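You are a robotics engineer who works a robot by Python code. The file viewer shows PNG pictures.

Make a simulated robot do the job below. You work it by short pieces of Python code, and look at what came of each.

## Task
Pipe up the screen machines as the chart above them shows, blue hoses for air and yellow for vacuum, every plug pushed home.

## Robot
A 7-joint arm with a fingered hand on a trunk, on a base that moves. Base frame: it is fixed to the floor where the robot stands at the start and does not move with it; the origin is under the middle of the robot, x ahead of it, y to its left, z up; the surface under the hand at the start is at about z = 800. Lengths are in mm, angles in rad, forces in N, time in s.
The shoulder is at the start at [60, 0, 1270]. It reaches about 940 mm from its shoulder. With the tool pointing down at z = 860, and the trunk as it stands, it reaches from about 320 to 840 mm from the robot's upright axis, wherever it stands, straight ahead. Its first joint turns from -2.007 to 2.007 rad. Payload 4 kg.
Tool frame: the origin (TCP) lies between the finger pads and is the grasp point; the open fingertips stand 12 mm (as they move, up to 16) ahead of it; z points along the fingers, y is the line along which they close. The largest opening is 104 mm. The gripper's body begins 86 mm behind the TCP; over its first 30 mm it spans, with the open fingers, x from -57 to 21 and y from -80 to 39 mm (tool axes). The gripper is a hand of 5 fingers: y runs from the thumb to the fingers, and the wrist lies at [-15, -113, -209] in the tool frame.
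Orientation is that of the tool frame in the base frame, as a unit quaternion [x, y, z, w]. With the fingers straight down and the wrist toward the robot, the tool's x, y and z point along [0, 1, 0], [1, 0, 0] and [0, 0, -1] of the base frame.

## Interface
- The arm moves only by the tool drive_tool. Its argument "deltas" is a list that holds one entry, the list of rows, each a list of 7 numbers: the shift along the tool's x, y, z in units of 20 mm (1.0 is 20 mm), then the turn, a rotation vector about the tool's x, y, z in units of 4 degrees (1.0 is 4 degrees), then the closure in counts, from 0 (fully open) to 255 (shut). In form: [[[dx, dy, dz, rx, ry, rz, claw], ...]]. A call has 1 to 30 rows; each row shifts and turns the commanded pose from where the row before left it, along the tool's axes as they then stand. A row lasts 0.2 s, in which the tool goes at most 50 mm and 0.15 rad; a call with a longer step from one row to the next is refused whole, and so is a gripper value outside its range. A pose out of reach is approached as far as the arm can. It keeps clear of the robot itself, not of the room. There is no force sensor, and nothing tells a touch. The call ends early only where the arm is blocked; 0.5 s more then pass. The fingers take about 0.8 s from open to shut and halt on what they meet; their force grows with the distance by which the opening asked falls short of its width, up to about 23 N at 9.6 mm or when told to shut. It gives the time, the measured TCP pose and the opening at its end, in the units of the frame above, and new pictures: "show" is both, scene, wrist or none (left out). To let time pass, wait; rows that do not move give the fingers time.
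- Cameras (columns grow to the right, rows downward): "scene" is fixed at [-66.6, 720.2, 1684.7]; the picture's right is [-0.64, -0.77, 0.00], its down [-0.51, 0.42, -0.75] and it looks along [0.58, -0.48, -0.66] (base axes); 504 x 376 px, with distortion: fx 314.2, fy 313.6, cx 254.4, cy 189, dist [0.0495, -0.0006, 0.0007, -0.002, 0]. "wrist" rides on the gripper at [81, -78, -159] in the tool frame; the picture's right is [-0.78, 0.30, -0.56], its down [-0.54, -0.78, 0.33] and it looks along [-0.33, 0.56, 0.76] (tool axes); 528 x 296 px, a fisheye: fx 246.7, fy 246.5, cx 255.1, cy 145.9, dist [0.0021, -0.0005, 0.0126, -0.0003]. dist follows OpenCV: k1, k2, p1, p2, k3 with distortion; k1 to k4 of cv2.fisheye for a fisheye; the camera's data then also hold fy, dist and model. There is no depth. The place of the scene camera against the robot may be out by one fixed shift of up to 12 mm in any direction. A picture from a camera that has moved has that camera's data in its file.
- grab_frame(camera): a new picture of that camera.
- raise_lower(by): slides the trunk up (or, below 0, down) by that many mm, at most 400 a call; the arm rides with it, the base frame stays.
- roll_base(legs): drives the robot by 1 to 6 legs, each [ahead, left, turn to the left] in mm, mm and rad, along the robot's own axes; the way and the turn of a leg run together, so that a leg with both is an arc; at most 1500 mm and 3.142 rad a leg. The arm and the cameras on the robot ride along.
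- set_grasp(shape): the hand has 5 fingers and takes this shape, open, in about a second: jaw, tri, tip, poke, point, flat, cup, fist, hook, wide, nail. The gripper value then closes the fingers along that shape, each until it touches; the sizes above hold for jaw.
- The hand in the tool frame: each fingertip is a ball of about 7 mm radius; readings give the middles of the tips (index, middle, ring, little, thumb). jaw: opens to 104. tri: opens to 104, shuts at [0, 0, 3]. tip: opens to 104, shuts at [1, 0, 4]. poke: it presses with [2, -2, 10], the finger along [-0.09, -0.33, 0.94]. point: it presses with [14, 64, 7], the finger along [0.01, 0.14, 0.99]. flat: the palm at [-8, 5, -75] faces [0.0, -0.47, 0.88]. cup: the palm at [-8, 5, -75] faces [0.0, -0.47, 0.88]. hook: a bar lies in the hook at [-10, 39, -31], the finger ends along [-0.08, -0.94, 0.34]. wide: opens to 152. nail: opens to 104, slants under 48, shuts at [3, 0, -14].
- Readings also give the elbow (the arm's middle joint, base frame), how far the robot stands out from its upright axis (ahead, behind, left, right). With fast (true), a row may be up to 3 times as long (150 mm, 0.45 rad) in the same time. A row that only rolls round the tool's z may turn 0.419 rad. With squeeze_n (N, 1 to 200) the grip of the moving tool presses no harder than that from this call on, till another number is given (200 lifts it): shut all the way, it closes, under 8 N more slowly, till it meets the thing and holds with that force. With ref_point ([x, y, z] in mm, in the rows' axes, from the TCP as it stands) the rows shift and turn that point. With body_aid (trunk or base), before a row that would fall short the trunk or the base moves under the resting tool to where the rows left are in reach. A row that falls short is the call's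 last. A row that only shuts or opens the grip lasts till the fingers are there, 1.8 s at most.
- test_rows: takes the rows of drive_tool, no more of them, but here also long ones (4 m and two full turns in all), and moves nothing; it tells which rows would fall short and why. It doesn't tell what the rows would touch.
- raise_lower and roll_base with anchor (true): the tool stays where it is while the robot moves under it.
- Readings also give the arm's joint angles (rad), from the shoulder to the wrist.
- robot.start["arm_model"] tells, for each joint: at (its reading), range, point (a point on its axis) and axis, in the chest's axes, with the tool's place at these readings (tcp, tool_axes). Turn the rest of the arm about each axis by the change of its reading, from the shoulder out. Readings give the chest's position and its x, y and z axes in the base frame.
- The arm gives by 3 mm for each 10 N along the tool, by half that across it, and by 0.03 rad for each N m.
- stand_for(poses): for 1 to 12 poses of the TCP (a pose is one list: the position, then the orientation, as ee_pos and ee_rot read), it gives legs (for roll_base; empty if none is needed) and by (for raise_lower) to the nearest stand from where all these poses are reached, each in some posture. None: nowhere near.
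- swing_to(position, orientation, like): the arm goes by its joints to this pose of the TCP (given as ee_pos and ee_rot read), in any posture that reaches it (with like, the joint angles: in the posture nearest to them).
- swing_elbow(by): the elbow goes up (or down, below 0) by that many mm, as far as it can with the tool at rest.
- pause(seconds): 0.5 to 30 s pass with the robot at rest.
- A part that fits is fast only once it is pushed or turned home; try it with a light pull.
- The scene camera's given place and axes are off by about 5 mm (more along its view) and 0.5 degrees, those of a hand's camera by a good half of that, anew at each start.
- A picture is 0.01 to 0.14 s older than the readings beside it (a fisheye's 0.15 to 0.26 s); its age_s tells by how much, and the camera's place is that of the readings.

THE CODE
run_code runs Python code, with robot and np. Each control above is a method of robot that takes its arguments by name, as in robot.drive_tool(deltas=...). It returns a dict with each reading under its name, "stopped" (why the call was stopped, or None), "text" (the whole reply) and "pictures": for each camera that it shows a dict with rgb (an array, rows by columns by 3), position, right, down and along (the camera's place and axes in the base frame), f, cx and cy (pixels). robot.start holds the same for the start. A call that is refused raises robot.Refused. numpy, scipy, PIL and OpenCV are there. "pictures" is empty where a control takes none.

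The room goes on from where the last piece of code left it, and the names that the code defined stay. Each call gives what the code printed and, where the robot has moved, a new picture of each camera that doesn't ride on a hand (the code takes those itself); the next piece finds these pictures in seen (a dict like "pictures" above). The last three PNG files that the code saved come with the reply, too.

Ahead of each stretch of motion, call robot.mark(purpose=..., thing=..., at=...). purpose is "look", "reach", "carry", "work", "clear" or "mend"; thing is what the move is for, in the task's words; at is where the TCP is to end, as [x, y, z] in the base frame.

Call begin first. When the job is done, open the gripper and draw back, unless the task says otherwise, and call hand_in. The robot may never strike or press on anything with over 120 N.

Request:
begin()

```text
The code runs in /workdir/runs/start0.
time: 0.0
ee_pos: [458.1, -143.1, 1291.0]
ee_rot: [0.707, 0.708, 0.0, 0.0]
finger_gap: 103.6
shape: jaw
fingertips: [[6.5, 57.9, 3.2], [-11.2, 58.7, 4.8], [-28.6, 59.5, 0.3], [-42.8, 56.7, -19.5], [-0.5, -59.5, 1.9]]
joint angles: [0.175, -0.01, -0.333, 1.929, 0.468, 0.698, -0.791]
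elbow: [59.5, 1.2, 1620.5]
trunk travel left (down, up): [-850.0, 140.0]
robot x, y, heading: [-0.8, 3.2, -0.004]
stands out: [534.0, 276.0, 276.0, 276.0]
chest position: [0.6, 0.4, 1270.3]
chest axes: [[1.0, 0.0, -0.0007], [0.0, 1.0, -0.0003], [0.0007, 0.0003, 1.0]]
at 0 s; pictures: scene
```

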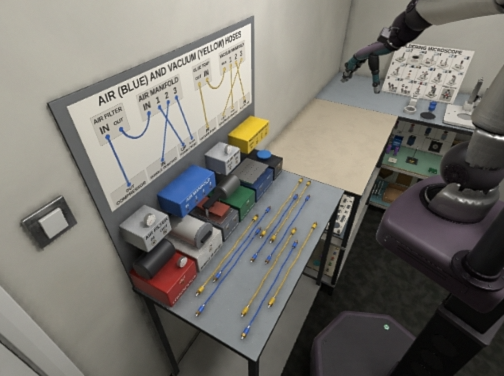

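```python
import numpy as np, cv2, json
from PIL import Image
s=robot.start
for k,v in s.items():
    if k not in('pictures','text'): print(k,v)
for c,p in s['pictures'].items():
    print(c,{k:(v if k!='rgb' else v.shape) for k,v in p.items()})
w=robot.grab_frame(camera='wrist')
print(w.keys())
pw=w['pictures']['wrist']
print({k:(v if k!='rgb' else v.shape) for k,v in pw.items()})
im=s['pictures']['scene']['rgb']
Image.fromarray(im).resize((1512,1128),Image.LANCZOS).save('scene0.png')
Image.fromarray(pw['rgb']).resize((1584,888),Image.LANCZOS).save('wrist0.png')
```

```text
stopped None
time 0.0
ee_pos [458.1, -143.1, 1291.0]
ee_rot [0.707, 0.708, 0.0, 0.0]
finger_gap 103.6
shape jaw
fingertips [[6.5, 57.9, 3.2], [-11.2, 58.7, 4.8], [-28.6, 59.5, 0.3], [-42.8, 56.7, -19.5], [-0.5, -59.5, 1.9]]
joint angles [0.175, -0.01, -0.333, 1.929, 0.468, 0.698, -0.791]
elbow [59.5, 1.2, 1620.5]
trunk travel left (down, up) [-850.0, 140.0]
robot x, y, heading [-0.8, 3.2, -0.004]
stands out [534.0, 276.0, 276.0, 276.0]
chest position [0.6, 0.4, 1270.3]
chest axes [[1.0, 0.0, -0.0007], [0.0, 1.0, -0.0003], [0.0007, 0.0003, 1.0]]
arm_model {'at': [0.17471, -0.01134, -0.33406, 1.92859, 0.46862, 0.69761, -0.79133], 'range': [[-1.95477, 1.95477], [-0.31416, 2.70526], [-2.56563, 2.56563], [0.03491, 2.6529], [-2.86234, 2.86234], [-2.00713, 2.00713], [-3.00197, 3.00197]], 'point': [[59.2, -0.3, -99.8], [59.1, -0.4, 0.2], [57.9, -0.2, 105.1], [55.0, 0.2, 350.1], [147.1, -51.0, 312.1], [342.7, -159.7, 231.2], [384.9, -159.7, 175.3]], 'axis': [[0.0007, 0.0003, -1.0], [0.1738, 0.9848, 0.0004], [-0.0118, 0.0017, 0.9999], [0.4871, 0.8734, 0.0043], [0.8221, -0.4568, -0.3398], [0.5677, 0.7029, 0.4285], [0.6023, 0.0002, -0.7983]], 'slides': [False, False, False, False, False, False, False], 'tcp': [456.3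, -144.6, 22.0], 'tool_axes': [[-0.0001, 1.0, 0.0002], [1.0, 0.0001, 0.0006], [0.0006, 0.0002, -1.0]]}
scene {'position': array([ -66.6,  720.2, 1684.7]), 'right': array([-0.6386, -0.7696,  0.    ]), 'down': array([-0.5071,  0.4208, -0.7522]), 'along': array([ 0.5789, -0.4803, -0.6589]), 'f': 314.2, 'cx': 254.4, 'cy': 189.0, 'fy': 313.6, 'dist': array([ 0.0495, -0.0006,  0.0007, -0.002 ,  0.    ]), 'model': 'radial', 'age_s': 0.115, 'rgb': (376, 504, 3)}
wrist {'position': array([ 380. ,  -62.4, 1449.6]), 'right': array([ 0.2968, -0.7746,  0.5585]), 'down': array([-0.7768, -0.536 , -0.3305]), 'along': array([ 0.5554, -0.3357, -0.7608]), 'f': 246.7, 'cx': 255.1, 'cy': 145.9, 'fy': 246.5, 'dist': array([ 0.0021, -0.0005,  0.0126, -0.0003]), 'model': 'fisheye', 'age_s': 0.211, 'rgb': (296, 528, 3)}
dict_keys(['stopped', 'text', 'taken', 'pictures'])
{'position': array([ 380. ,  -62.4, 1449.6]), 'right': array([ 0.2968, -0.7746,  0.5585]), 'down': array([-0.7768, -0.536 , -0.3305]), 'along': array([ 0.5554, -0.3357, -0.7608]), 'f': 246.7, 'cx': 255.1, 'cy': 145.9, 'fy': 246.5, 'dist': array([ 0.0021, -0.0005,  0.0126, -0.0003]), 'model': 'fisheye', 'age_s': 0.211, 'rgb': (296, 528, 3)}
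at 0 s; pictures: scene0.png, wrist0.png
```

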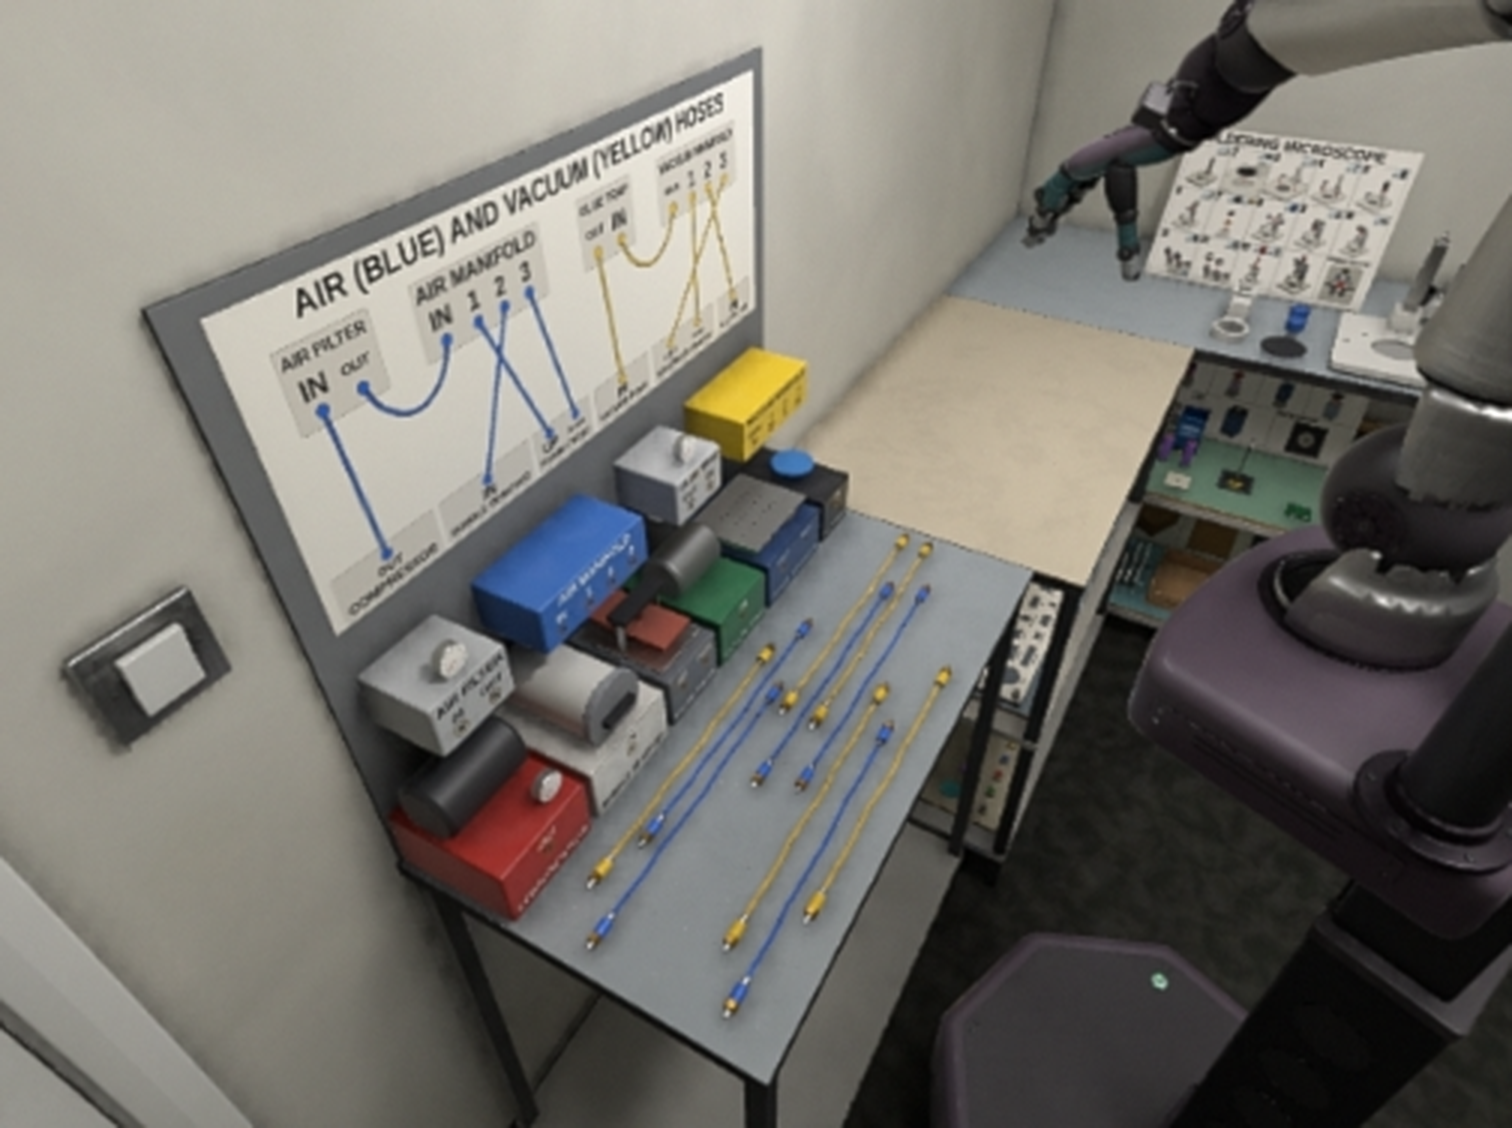

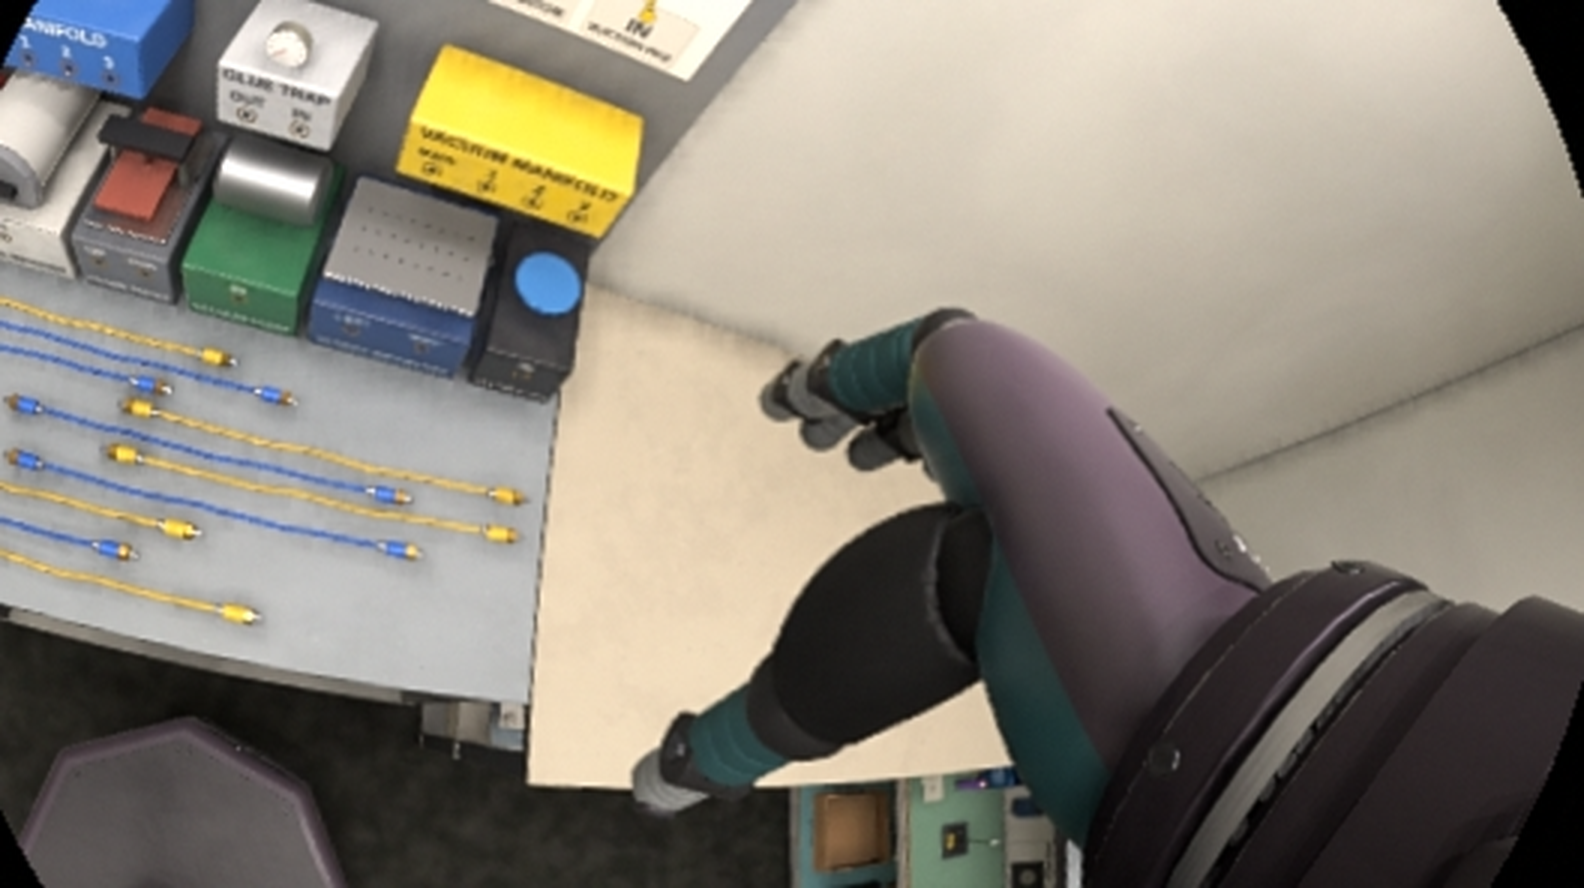

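```python
import time
from scipy.spatial.transform import Rotation as Rot
def Rm(p): return np.stack([p['right'],p['down'],p['along']],1)
def proj(p,X):
    X=np.asarray(X,float); sh=X.shape[:-1]
    Xc=(X.reshape(-1,3)-p['position'])@Rm(p)
    d=p['dist']
    if p['model']=='fisheye':
        r=np.hypot(Xc[:,0],Xc[:,1])+1e-12; th=np.arctan2(r,Xc[:,2])
        td=th*(1+d[0]*th**2+d[1]*th**4+d[2]*th**6+d[3]*th**8)
        u=Xc[:,0]/r*td; v=Xc[:,1]/r*td
    else:
        x=Xc[:,0]/Xc[:,2]; y=Xc[:,1]/Xc[:,2]; r2=x*x+y*y
        k=1+d[0]*r2+d[1]*r2**2+d[4]*r2**3
        u=x*k+2*d[2]*x*y+d[3]*(r2+2*x*x); v=y*k+d[2]*(r2+2*y*y)+2*d[3]*x*y
    return np.stack([u*p['f']+p['cx'],v*p['fy']+p['cy']],-1).reshape(sh+(2,))
def ray(p,uv):
    u=(uv[0]-p['cx'])/p['f']; v=(uv[1]-p['cy'])/p['fy']; d=p['dist']
    if p['model']=='fisheye':
        td=np.hypot(u,v)+1e-12; th=td
        for i in range(20):
            f=th*(1+d[0]*th**2+d[1]*th**4+d[2]*th**6+d[3]*th**8)-td
            th-=f/(1+3*d[0]*th**2+5*d[1]*th**4+7*d[2]*th**6+9*d[3]*th**8)
        c=np.array([u/td*np.sin(th),v/td*np.sin(th),np.cos(th)])
    else:
        x,y=u,v
        for i in range(20):
            r2=x*x+y*y;k=1+d[0]*r2+d[1]*r2**2+d[4]*r2**3
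            x=(u-2*d[2]*x*y-d[3]*(r2+2*x*x))/k; y=(v-d[2]*(r2+2*y*y)-2*d[3]*x*y)/k
        c=np.array([x,y,1.]);c/=np.linalg.norm(c)
    r=Rm(p)@c
    return r/np.linalg.norm(r)
def hit(p,uv,ax,val):
    r=ray(p,uv); t=(val-p['position'][ax])/r[ax]; return p['position']+t*r
def tri(obs):
    A=np.zeros((3,3));b=np.zeros(3)
    for p,uv in obs:
        r=ray(p,uv);M=np.eye(3)-np.outer(r,r);A+=M;b+=M@p['position']
    X=np.linalg.solve(A,b)
    return X,[np.round(proj(p,X)-np.array(uv),1) for p,uv in obs]
def grab(cam,n=4):
    ps=[robot.grab_frame(camera=cam)['pictures'][cam] for i in range(n)]
    p=dict(ps[-1]); p['rgb']=np.mean([q['rgb'].astype(np.float32) for q in ps],0)
    return p
def u8(a): return np.clip(a,0,255).astype(np.uint8)
def rect(p,o,a,b,W,H):
    # pixel (i,j) -> o + i*a + j*b
    ii,jj=np.meshgrid(np.arange(W),np.arange(H))
    X=np.array(o,float)+ii[...,None]*np.array(a,float)+jj[...,None]*np.array(b,float)
    uv=proj(p,X).astype(np.float32)
    return u8(cv2.remap(p['rgb'].astype(np.float32),uv[...,0],uv[...,1],cv2.INTER_CUBIC))
def save(a,n): Image.fromarray(u8(a)).save(n)
def crop(p,x0,y0,x1,y1,s,name=None,grid=10):
    a=cv2.resize(p['rgb'][y0:y1,x0:x1].astype(np.float32),None,fx=s,fy=s,interpolation=cv2.INTER_CUBIC); a=u8(a).copy()
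    if grid:
        for x in range((x0//grid+1)*grid,x1,grid):
            X=int((x-x0+.5)*s); cv2.line(a,(X,0),(X,8),(255,0,0),1); cv2.putText(a,str(x),(X-12,20),0,0.4,(255,0,0),1)
        for y in range((y0//grid+1)*grid,y1,grid):
            Y=int((y-y0+.5)*s); cv2.line(a,(0,Y),(8,Y),(255,0,0),1); cv2.putText(a,str(y),(10,Y+4),0,0.4,(255,0,0),1)
    if name: save(a,name)
    return a
S0=grab('scene',12); W0=grab('wrist',12)
print(np.abs(S0['rgb']-im).mean())
def c3(x,y): return ((x+.5)/3-.5,(y+.5)/3-.5)
for nm,a,b in [('ycorner',(739,424),(411,117)),('y2',(806,362),(636,196)),('y3',(757,349),(642,118)),('plug',(902,543),(506,495)),('plug',(925,550),(499,534)),('plug',(944,677),(237,613)),('plug',(767,654),(216,356)),('chart',(748,313),(686,80)),('tab',(1031,573),(527,704))]:
    print(nm,tri([(S0,c3(*a)),(W0,c3(*b))]))
crop(S0,30,10,270,220,6,'a.png')
```

```text
0.6490188
ycorner (array([ 728.69772263,  102.30377465, 1044.21437391]), [array([-0.2, -0.3]), array([-0.3,  0.6])])
y2 (array([ 793.49573045,  -67.12318739, 1043.54293161]), [array([-0.2, -0.3]), array([-0.3,  0.6])])
y3 (array([ 859.31307046,  -32.15368112, 1051.38953829]), [array([-0.6, -1.1]), array([-1. ,  1.7])])
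plug (array([ 633.87120607, -125.20451253,  790.18813471]), [array([-0.3, -0.2]), array([-0.1,  0.6])])
plug (array([ 596.94361536, -136.11455103,  793.85908815]), [array([-0.1, -0.1]), array([-0. ,  0.1])])
plug (array([410.47414032,  30.81243175, 794.74413745]), [array([-0.4, -0.2]), array([-0. ,  0.6])])
plug (array([585.45225123, 177.00899834, 794.39343637]), [array([-0.5, -0.4]), array([-0.2,  0.9])])
chart (array([ 887.83365978,  -41.02251617, 1090.08101403]), [array([-0.3, -0.7]), array([-0.8,  1.1])])
tab (array([ 472.983023  , -230.0850459 ,  779.53252672]), [array([0.3, 0. ]), array([-0.1, -0.5])])
at 0 s; pictures: a.png
```

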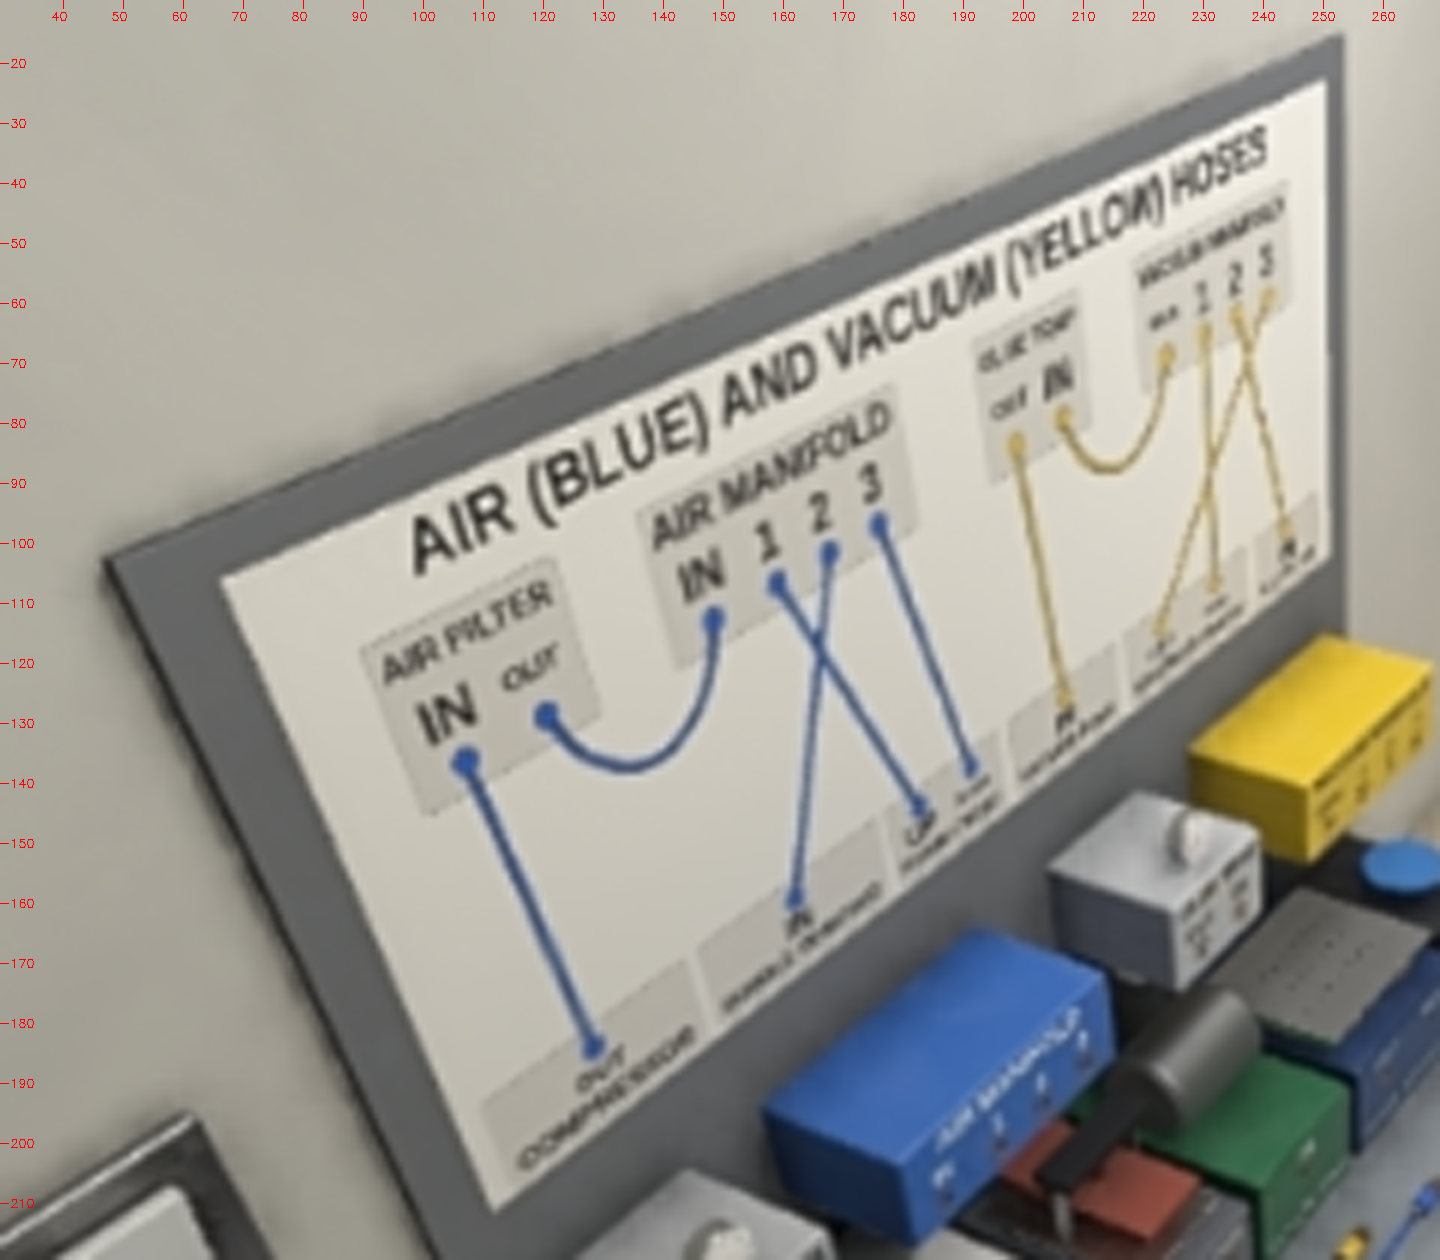

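```python
def topview(p,z,x0=100,x1=950,y0=-300,y1=800,s=1.0):
    W=int((y1-y0)*s);H=int((x1-x0)*s)
    a=rect(p,[x1,y1,z],[0,-1/s,0],[-1/s,0,0],W,H).copy()
    for y in range(-1000,1000,100):
        X=int((y1-y)*s); cv2.line(a,(X,0),(X,H),(255,0,0),1); cv2.putText(a,str(y),(X+2,12),0,0.4,(255,0,0),1)
    for x in range(-1000,1000,100):
        Y=int((x1-x)*s); cv2.line(a,(0,Y),(W,Y),(255,0,0),1); cv2.putText(a,str(x),(2,Y-2),0,0.4,(255,0,0),1)
    return a
save(topview(S0,790,s=1.3),'a.png'); save(topview(W0,790,s=1.3),'b.png')
crop(S0,110,100,350,376,5,'c.png')
```

```text
at 0 s; pictures: a.png, b.png, c.png
```

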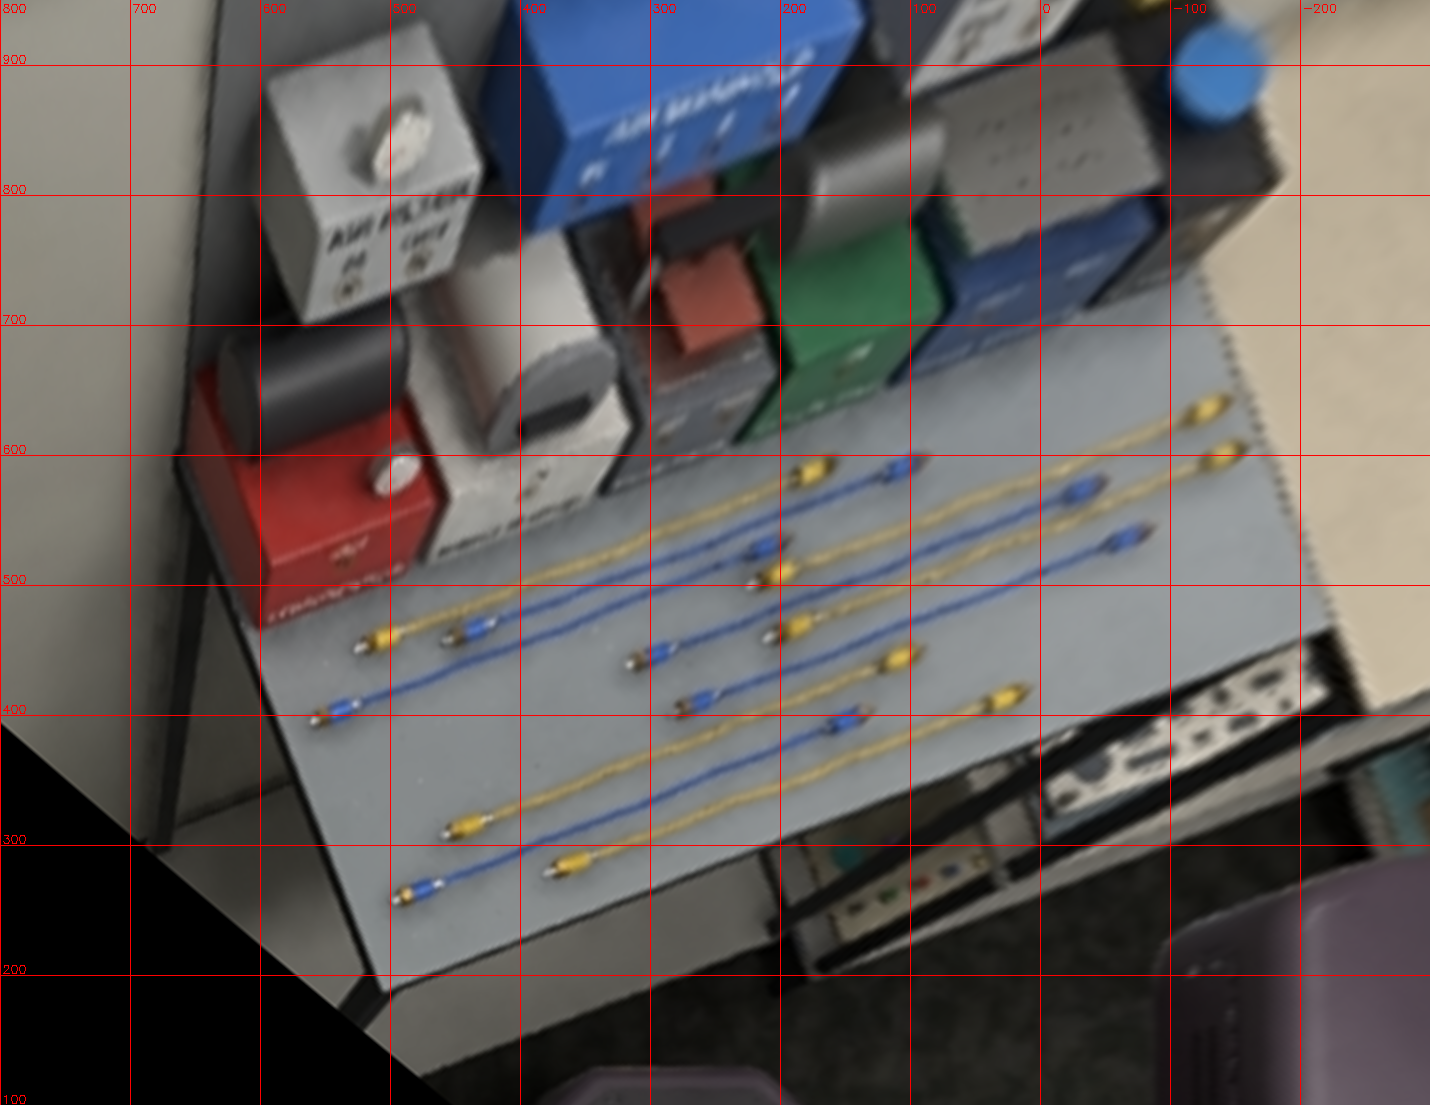

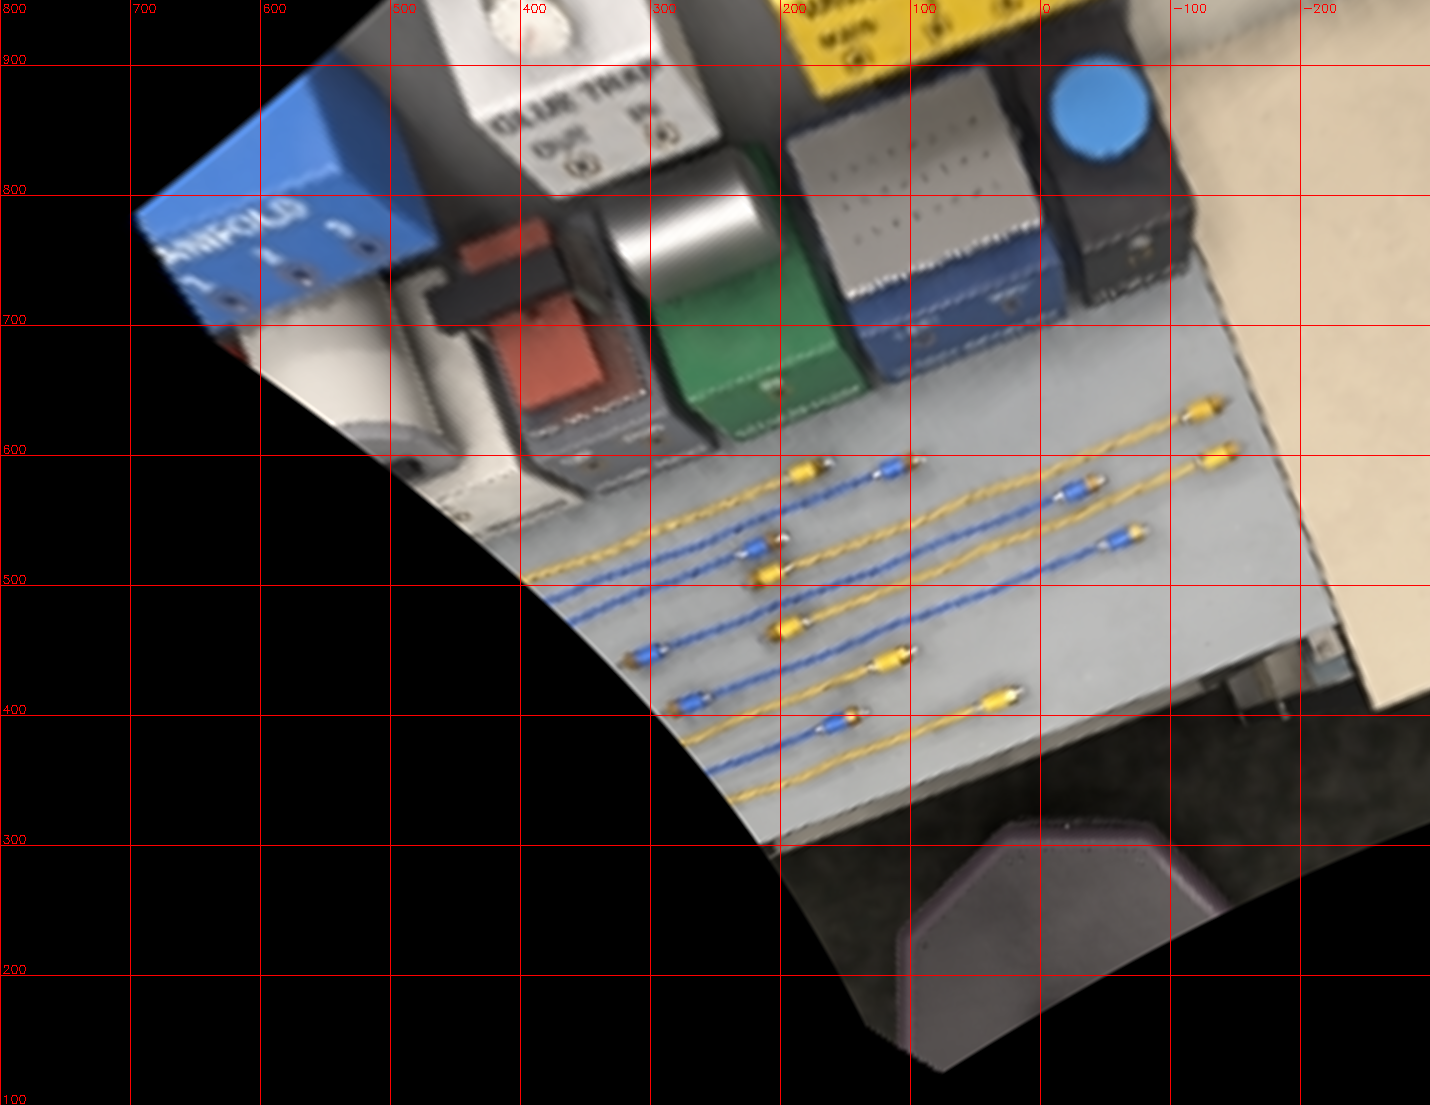

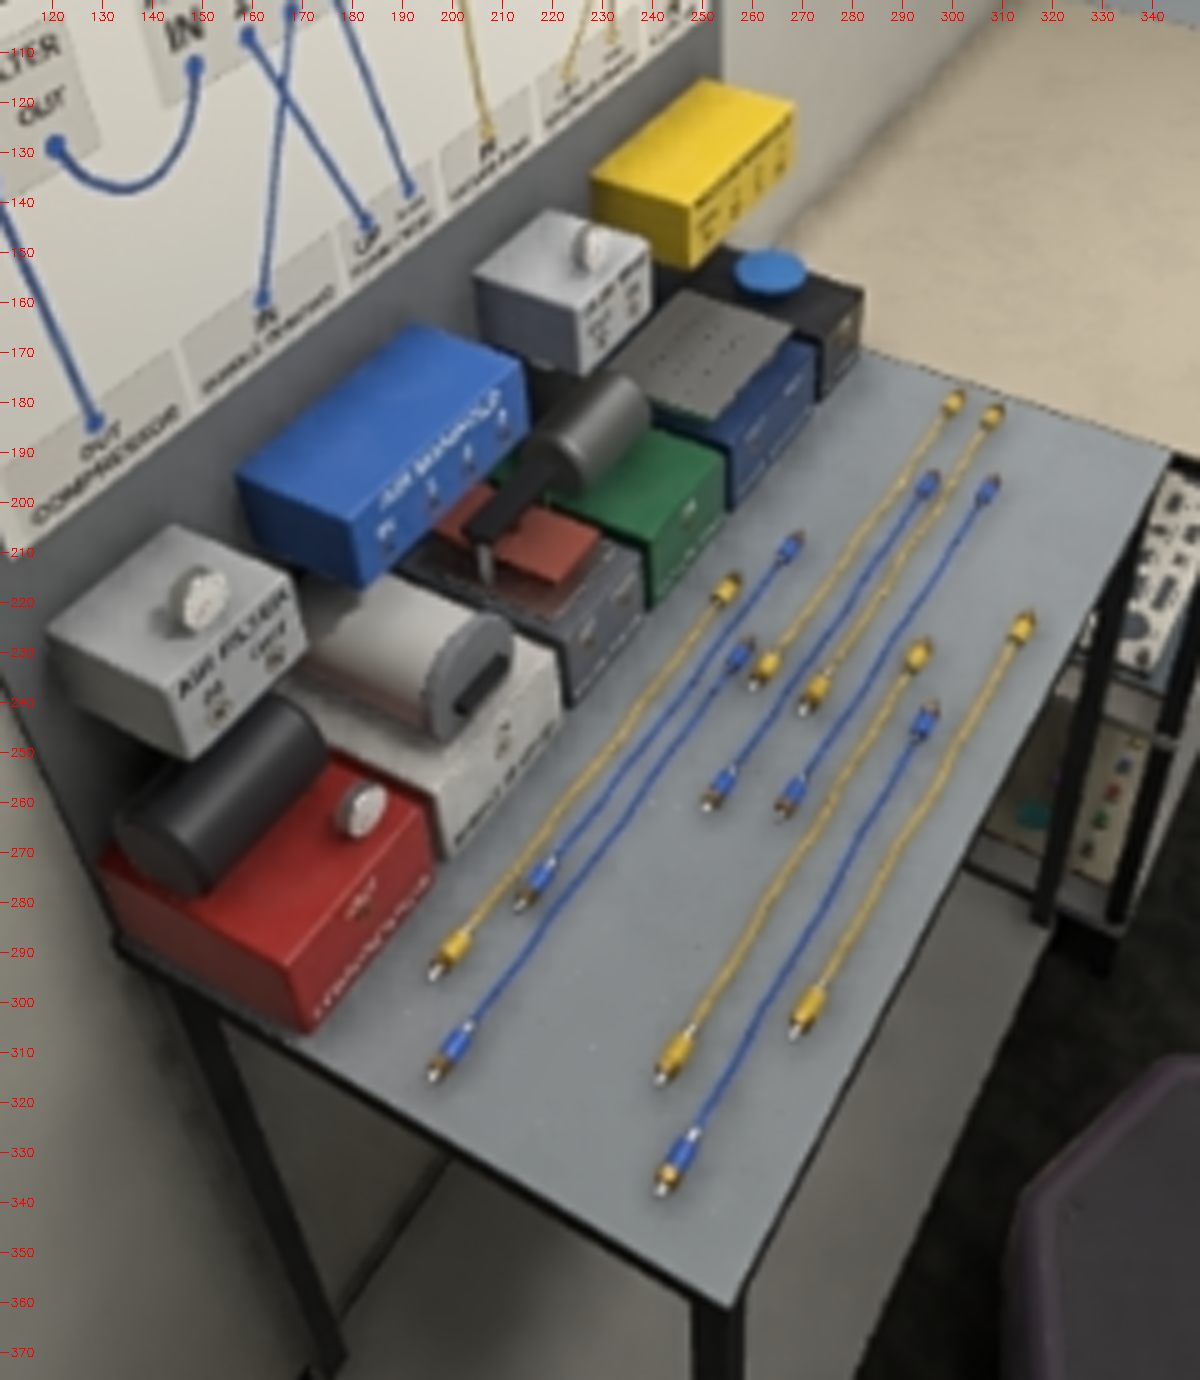

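```python
phi=np.radians(21.0)
def setT(ph):
    global RT,U,V,Z
    U=np.array([np.cos(ph),np.sin(ph),0]);V=np.array([-np.sin(ph),np.cos(ph),0]);Z=np.array([0,0,1.]);RT=np.stack([U,V,Z],1)
setT(phi)
def B(t): return np.asarray(t,float)@RT.T
def T(b): return np.asarray(b,float)@RT
def hitT(p,uv,ax,val):
    r=T(ray(p,uv));o=T(p['position']);return o+(val-o[ax])/r[ax]*r
def face(p,u,v0,v1,z0,z1,s,g=50):
    W=int((v1-v0)*s);H=int((z1-z0)*s)
    a=rect(p,B([u,v1,z1]),-V/s,-Z/s,W,H).copy()
    if g:
      for y in range(-1000,1000,g):
        X=int(round((v1-y)*s)); cv2.line(a,(X,0),(X,10),(255,0,0),1); cv2.putText(a,str(y),(X+2,20),0,0.4,(255,0,0),1)
      for x in range(500,2000,g):
        Y=int(round((z1-x)*s)); cv2.line(a,(0,Y),(10,Y),(255,0,0),1); cv2.putText(a,str(x),(12,Y+4),0,0.4,(255,0,0),1)
    return a
def top(p,z,u0,u1,v0,v1,s,g=50,full=False):
    W=int((v1-v0)*s);H=int((u1-u0)*s)
    a=rect(p,B([u1,v1,z]),-V/s,-U/s,W,H).copy()
    if g:
      for y in range(-1000,1000,g):
        X=int(round((v1-y)*s)); cv2.line(a,(X,0),(X,H if full else 10),(255,0,0),1); cv2.putText(a,str(y),(X+2,20),0,0.4,(255,0,0),1)
      for x in range(0,2000,g):
        Y=int(round((u1-x)*s)); cv2.line(a,(0,Y),(W if full else 10,Y),(255,0,0),1); cv2.putText(a,str(x),(12,Y+4),0,0.4,(255,0,0),1)
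    return a
save(np.vstack([face(S0,650,-400,420,770,900,1.9),face(W0,650,-400,420,770,900,1.9),face(S0,717,-400,420,950,1070,1.9),face(W0,717,-400,420,950,1070,1.9)]),'a.png')
save(face(S0,814,-420,440,1050,1500,1.8),'b.png')
save(top(S0,792,330,680,-400,420,1.9),'c.png')
```

```text
at 0 s; pictures: a.png, b.png, c.png
```

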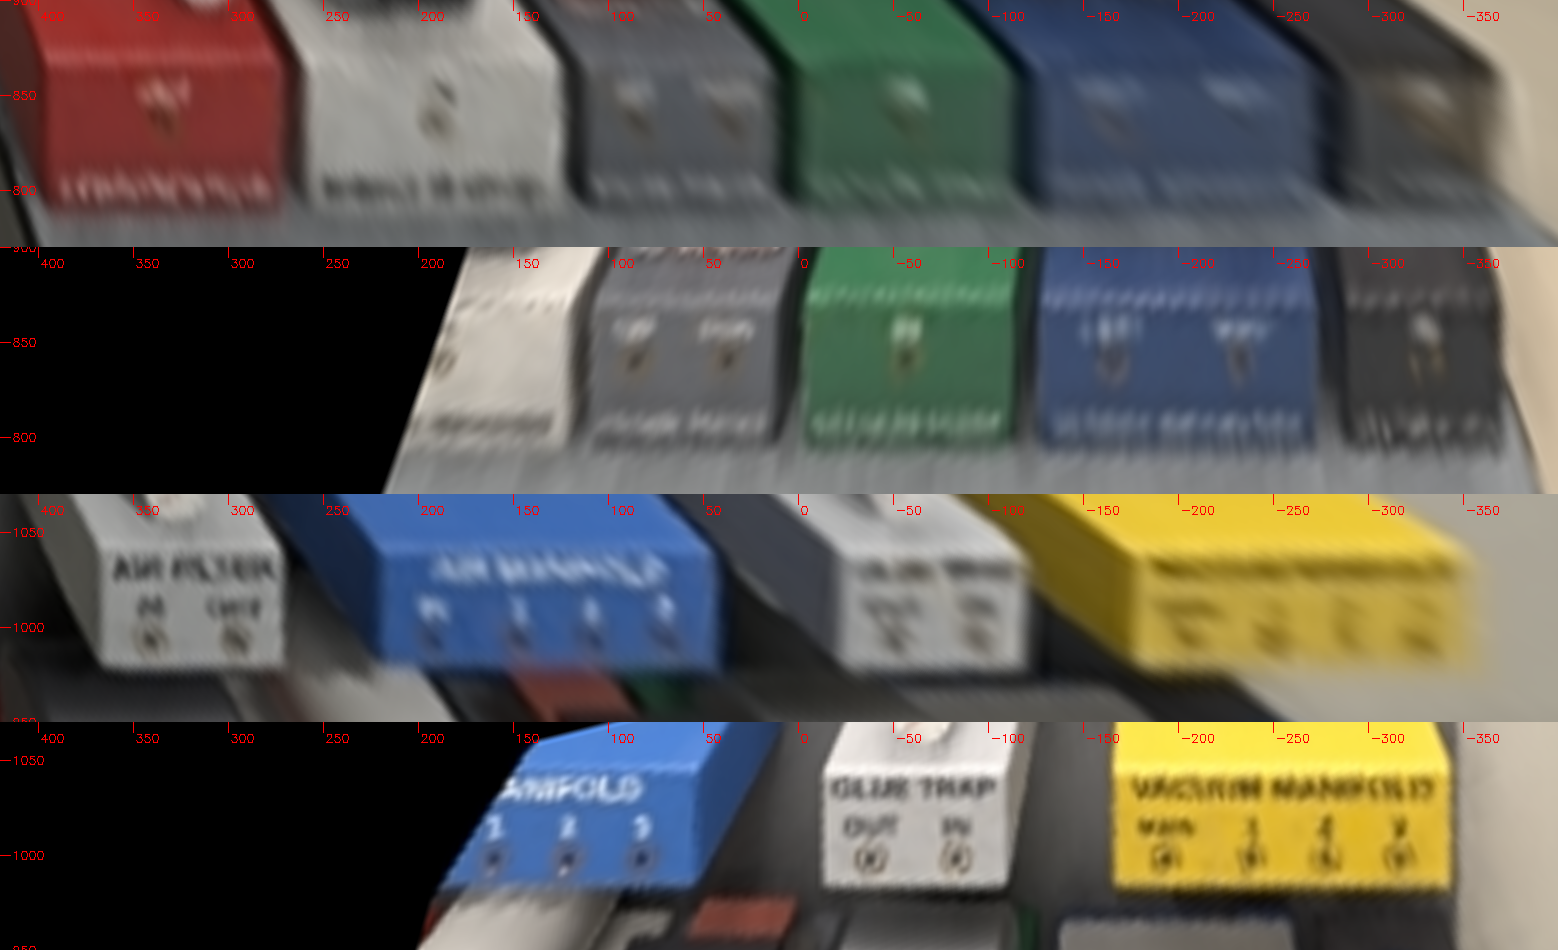

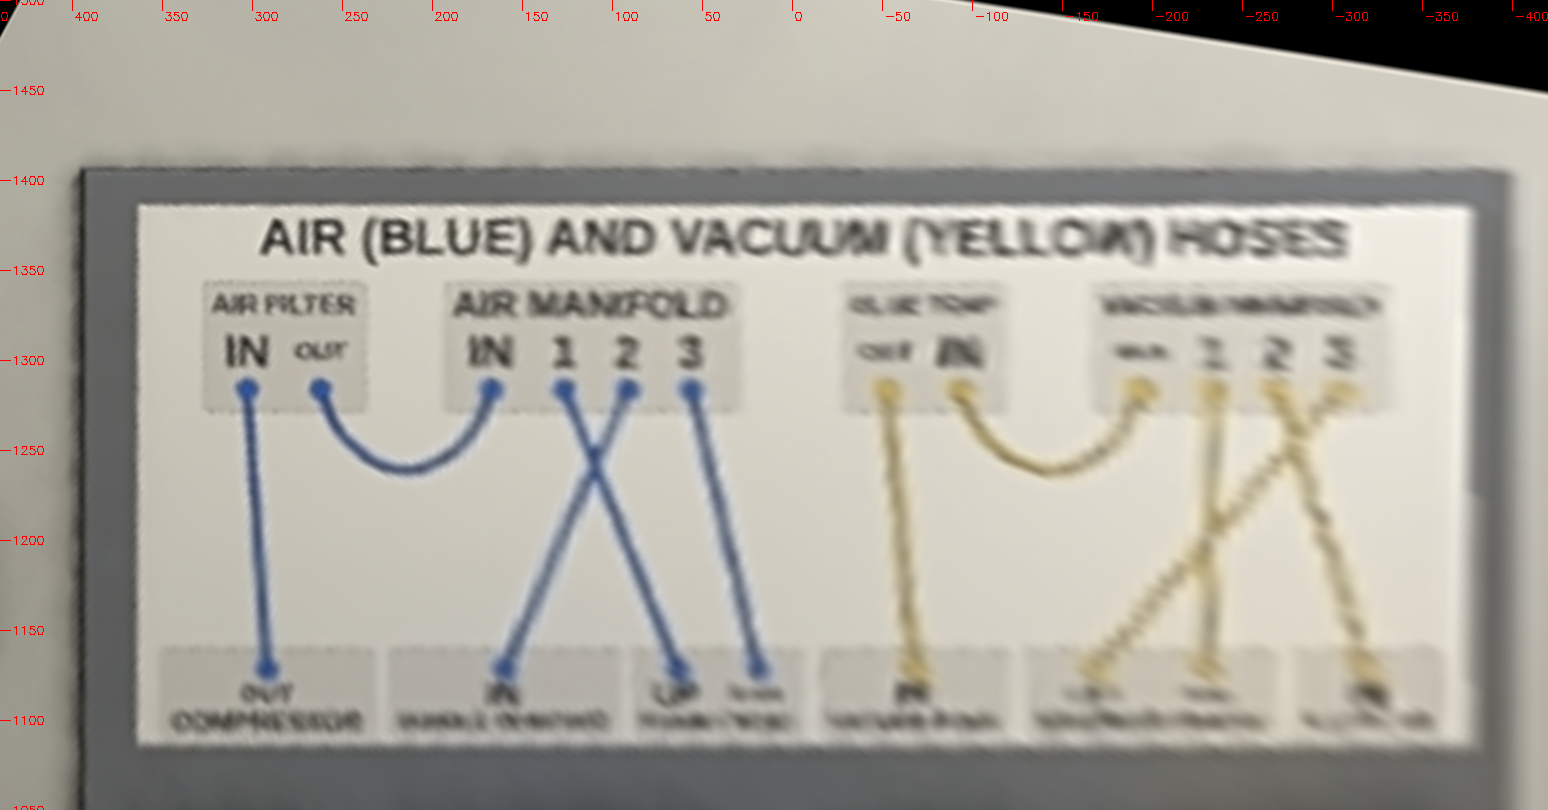

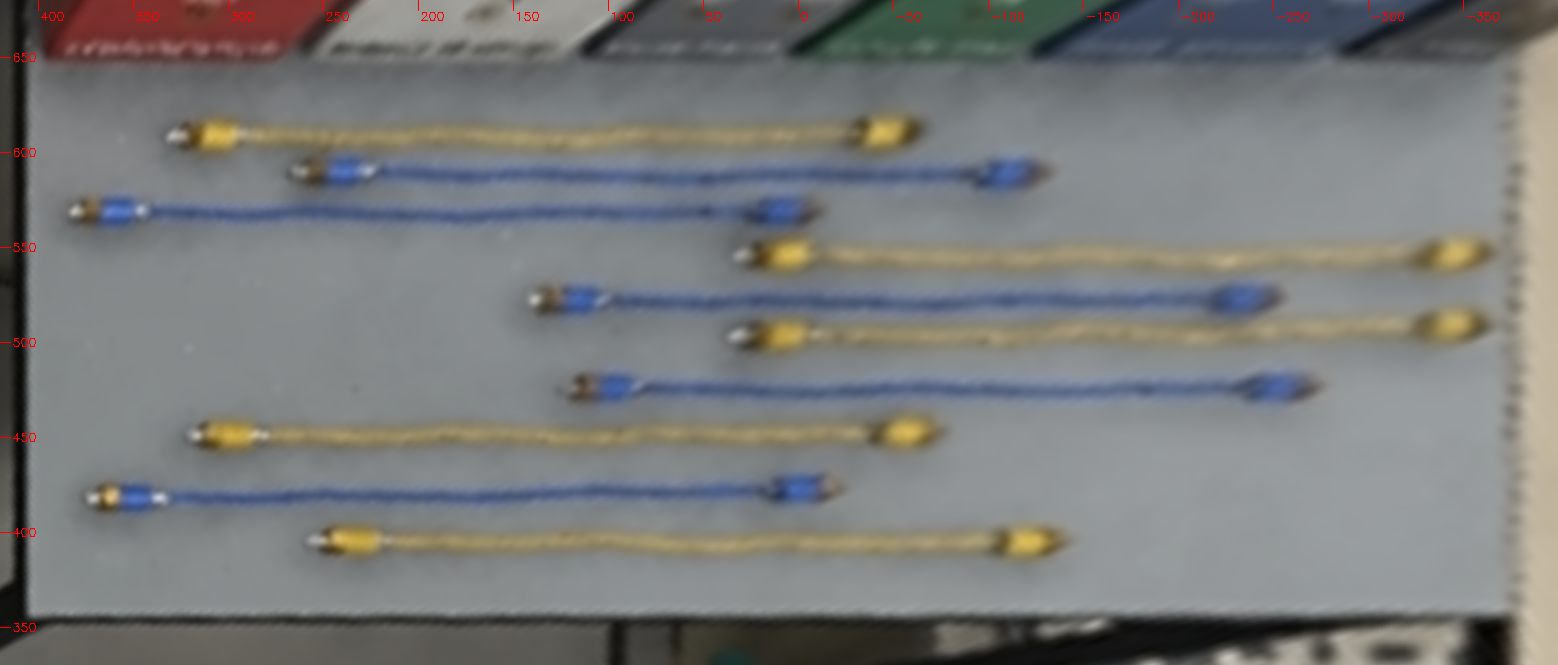

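```python
robot.mark(purpose='reach',thing='first hose plug',at=[458,-143,1291])
r=robot.set_grasp(shape='tip')
print(r['text'])
S1=grab('scene',6);W1=grab('wrist',6)
crop(S1,320,0,440,110,9,'a.png'); crop(W1,0,0,528,296,3,'b.png',grid=20)
```

```text
time: 0.9
ee_pos: [457.7, -143.1, 1291.3]
ee_rot: [0.707, 0.708, -0.001, -0.001]
finger_gap: 102.8
shape: tip
fingertips: [[1.2, 57.5, 3.3], [-9.2, -3.8, -42.0], [-24.7, -6.3, -52.2], [-36.8, -7.4, -56.9], [-0.5, -59.5, 1.9]]
joint angles: [0.175, -0.012, -0.333, 1.929, 0.466, 0.698, -0.789]
elbow: [59.5, 1.2, 1620.5]
trunk travel left (down, up): [-850.0, 140.0]
robot x, y, heading: [-0.8, 3.2, -0.004]
stands out: [525.0, 276.0, 276.0, 276.0]
chest position: [0.5, 0.4, 1270.3]
chest axes: [[1.0, 0.0, -0.0006], [0.0, 1.0, -0.0003], [0.0006, 0.0003, 1.0]]
at 1 s; pictures: scene, a.png, b.png
```

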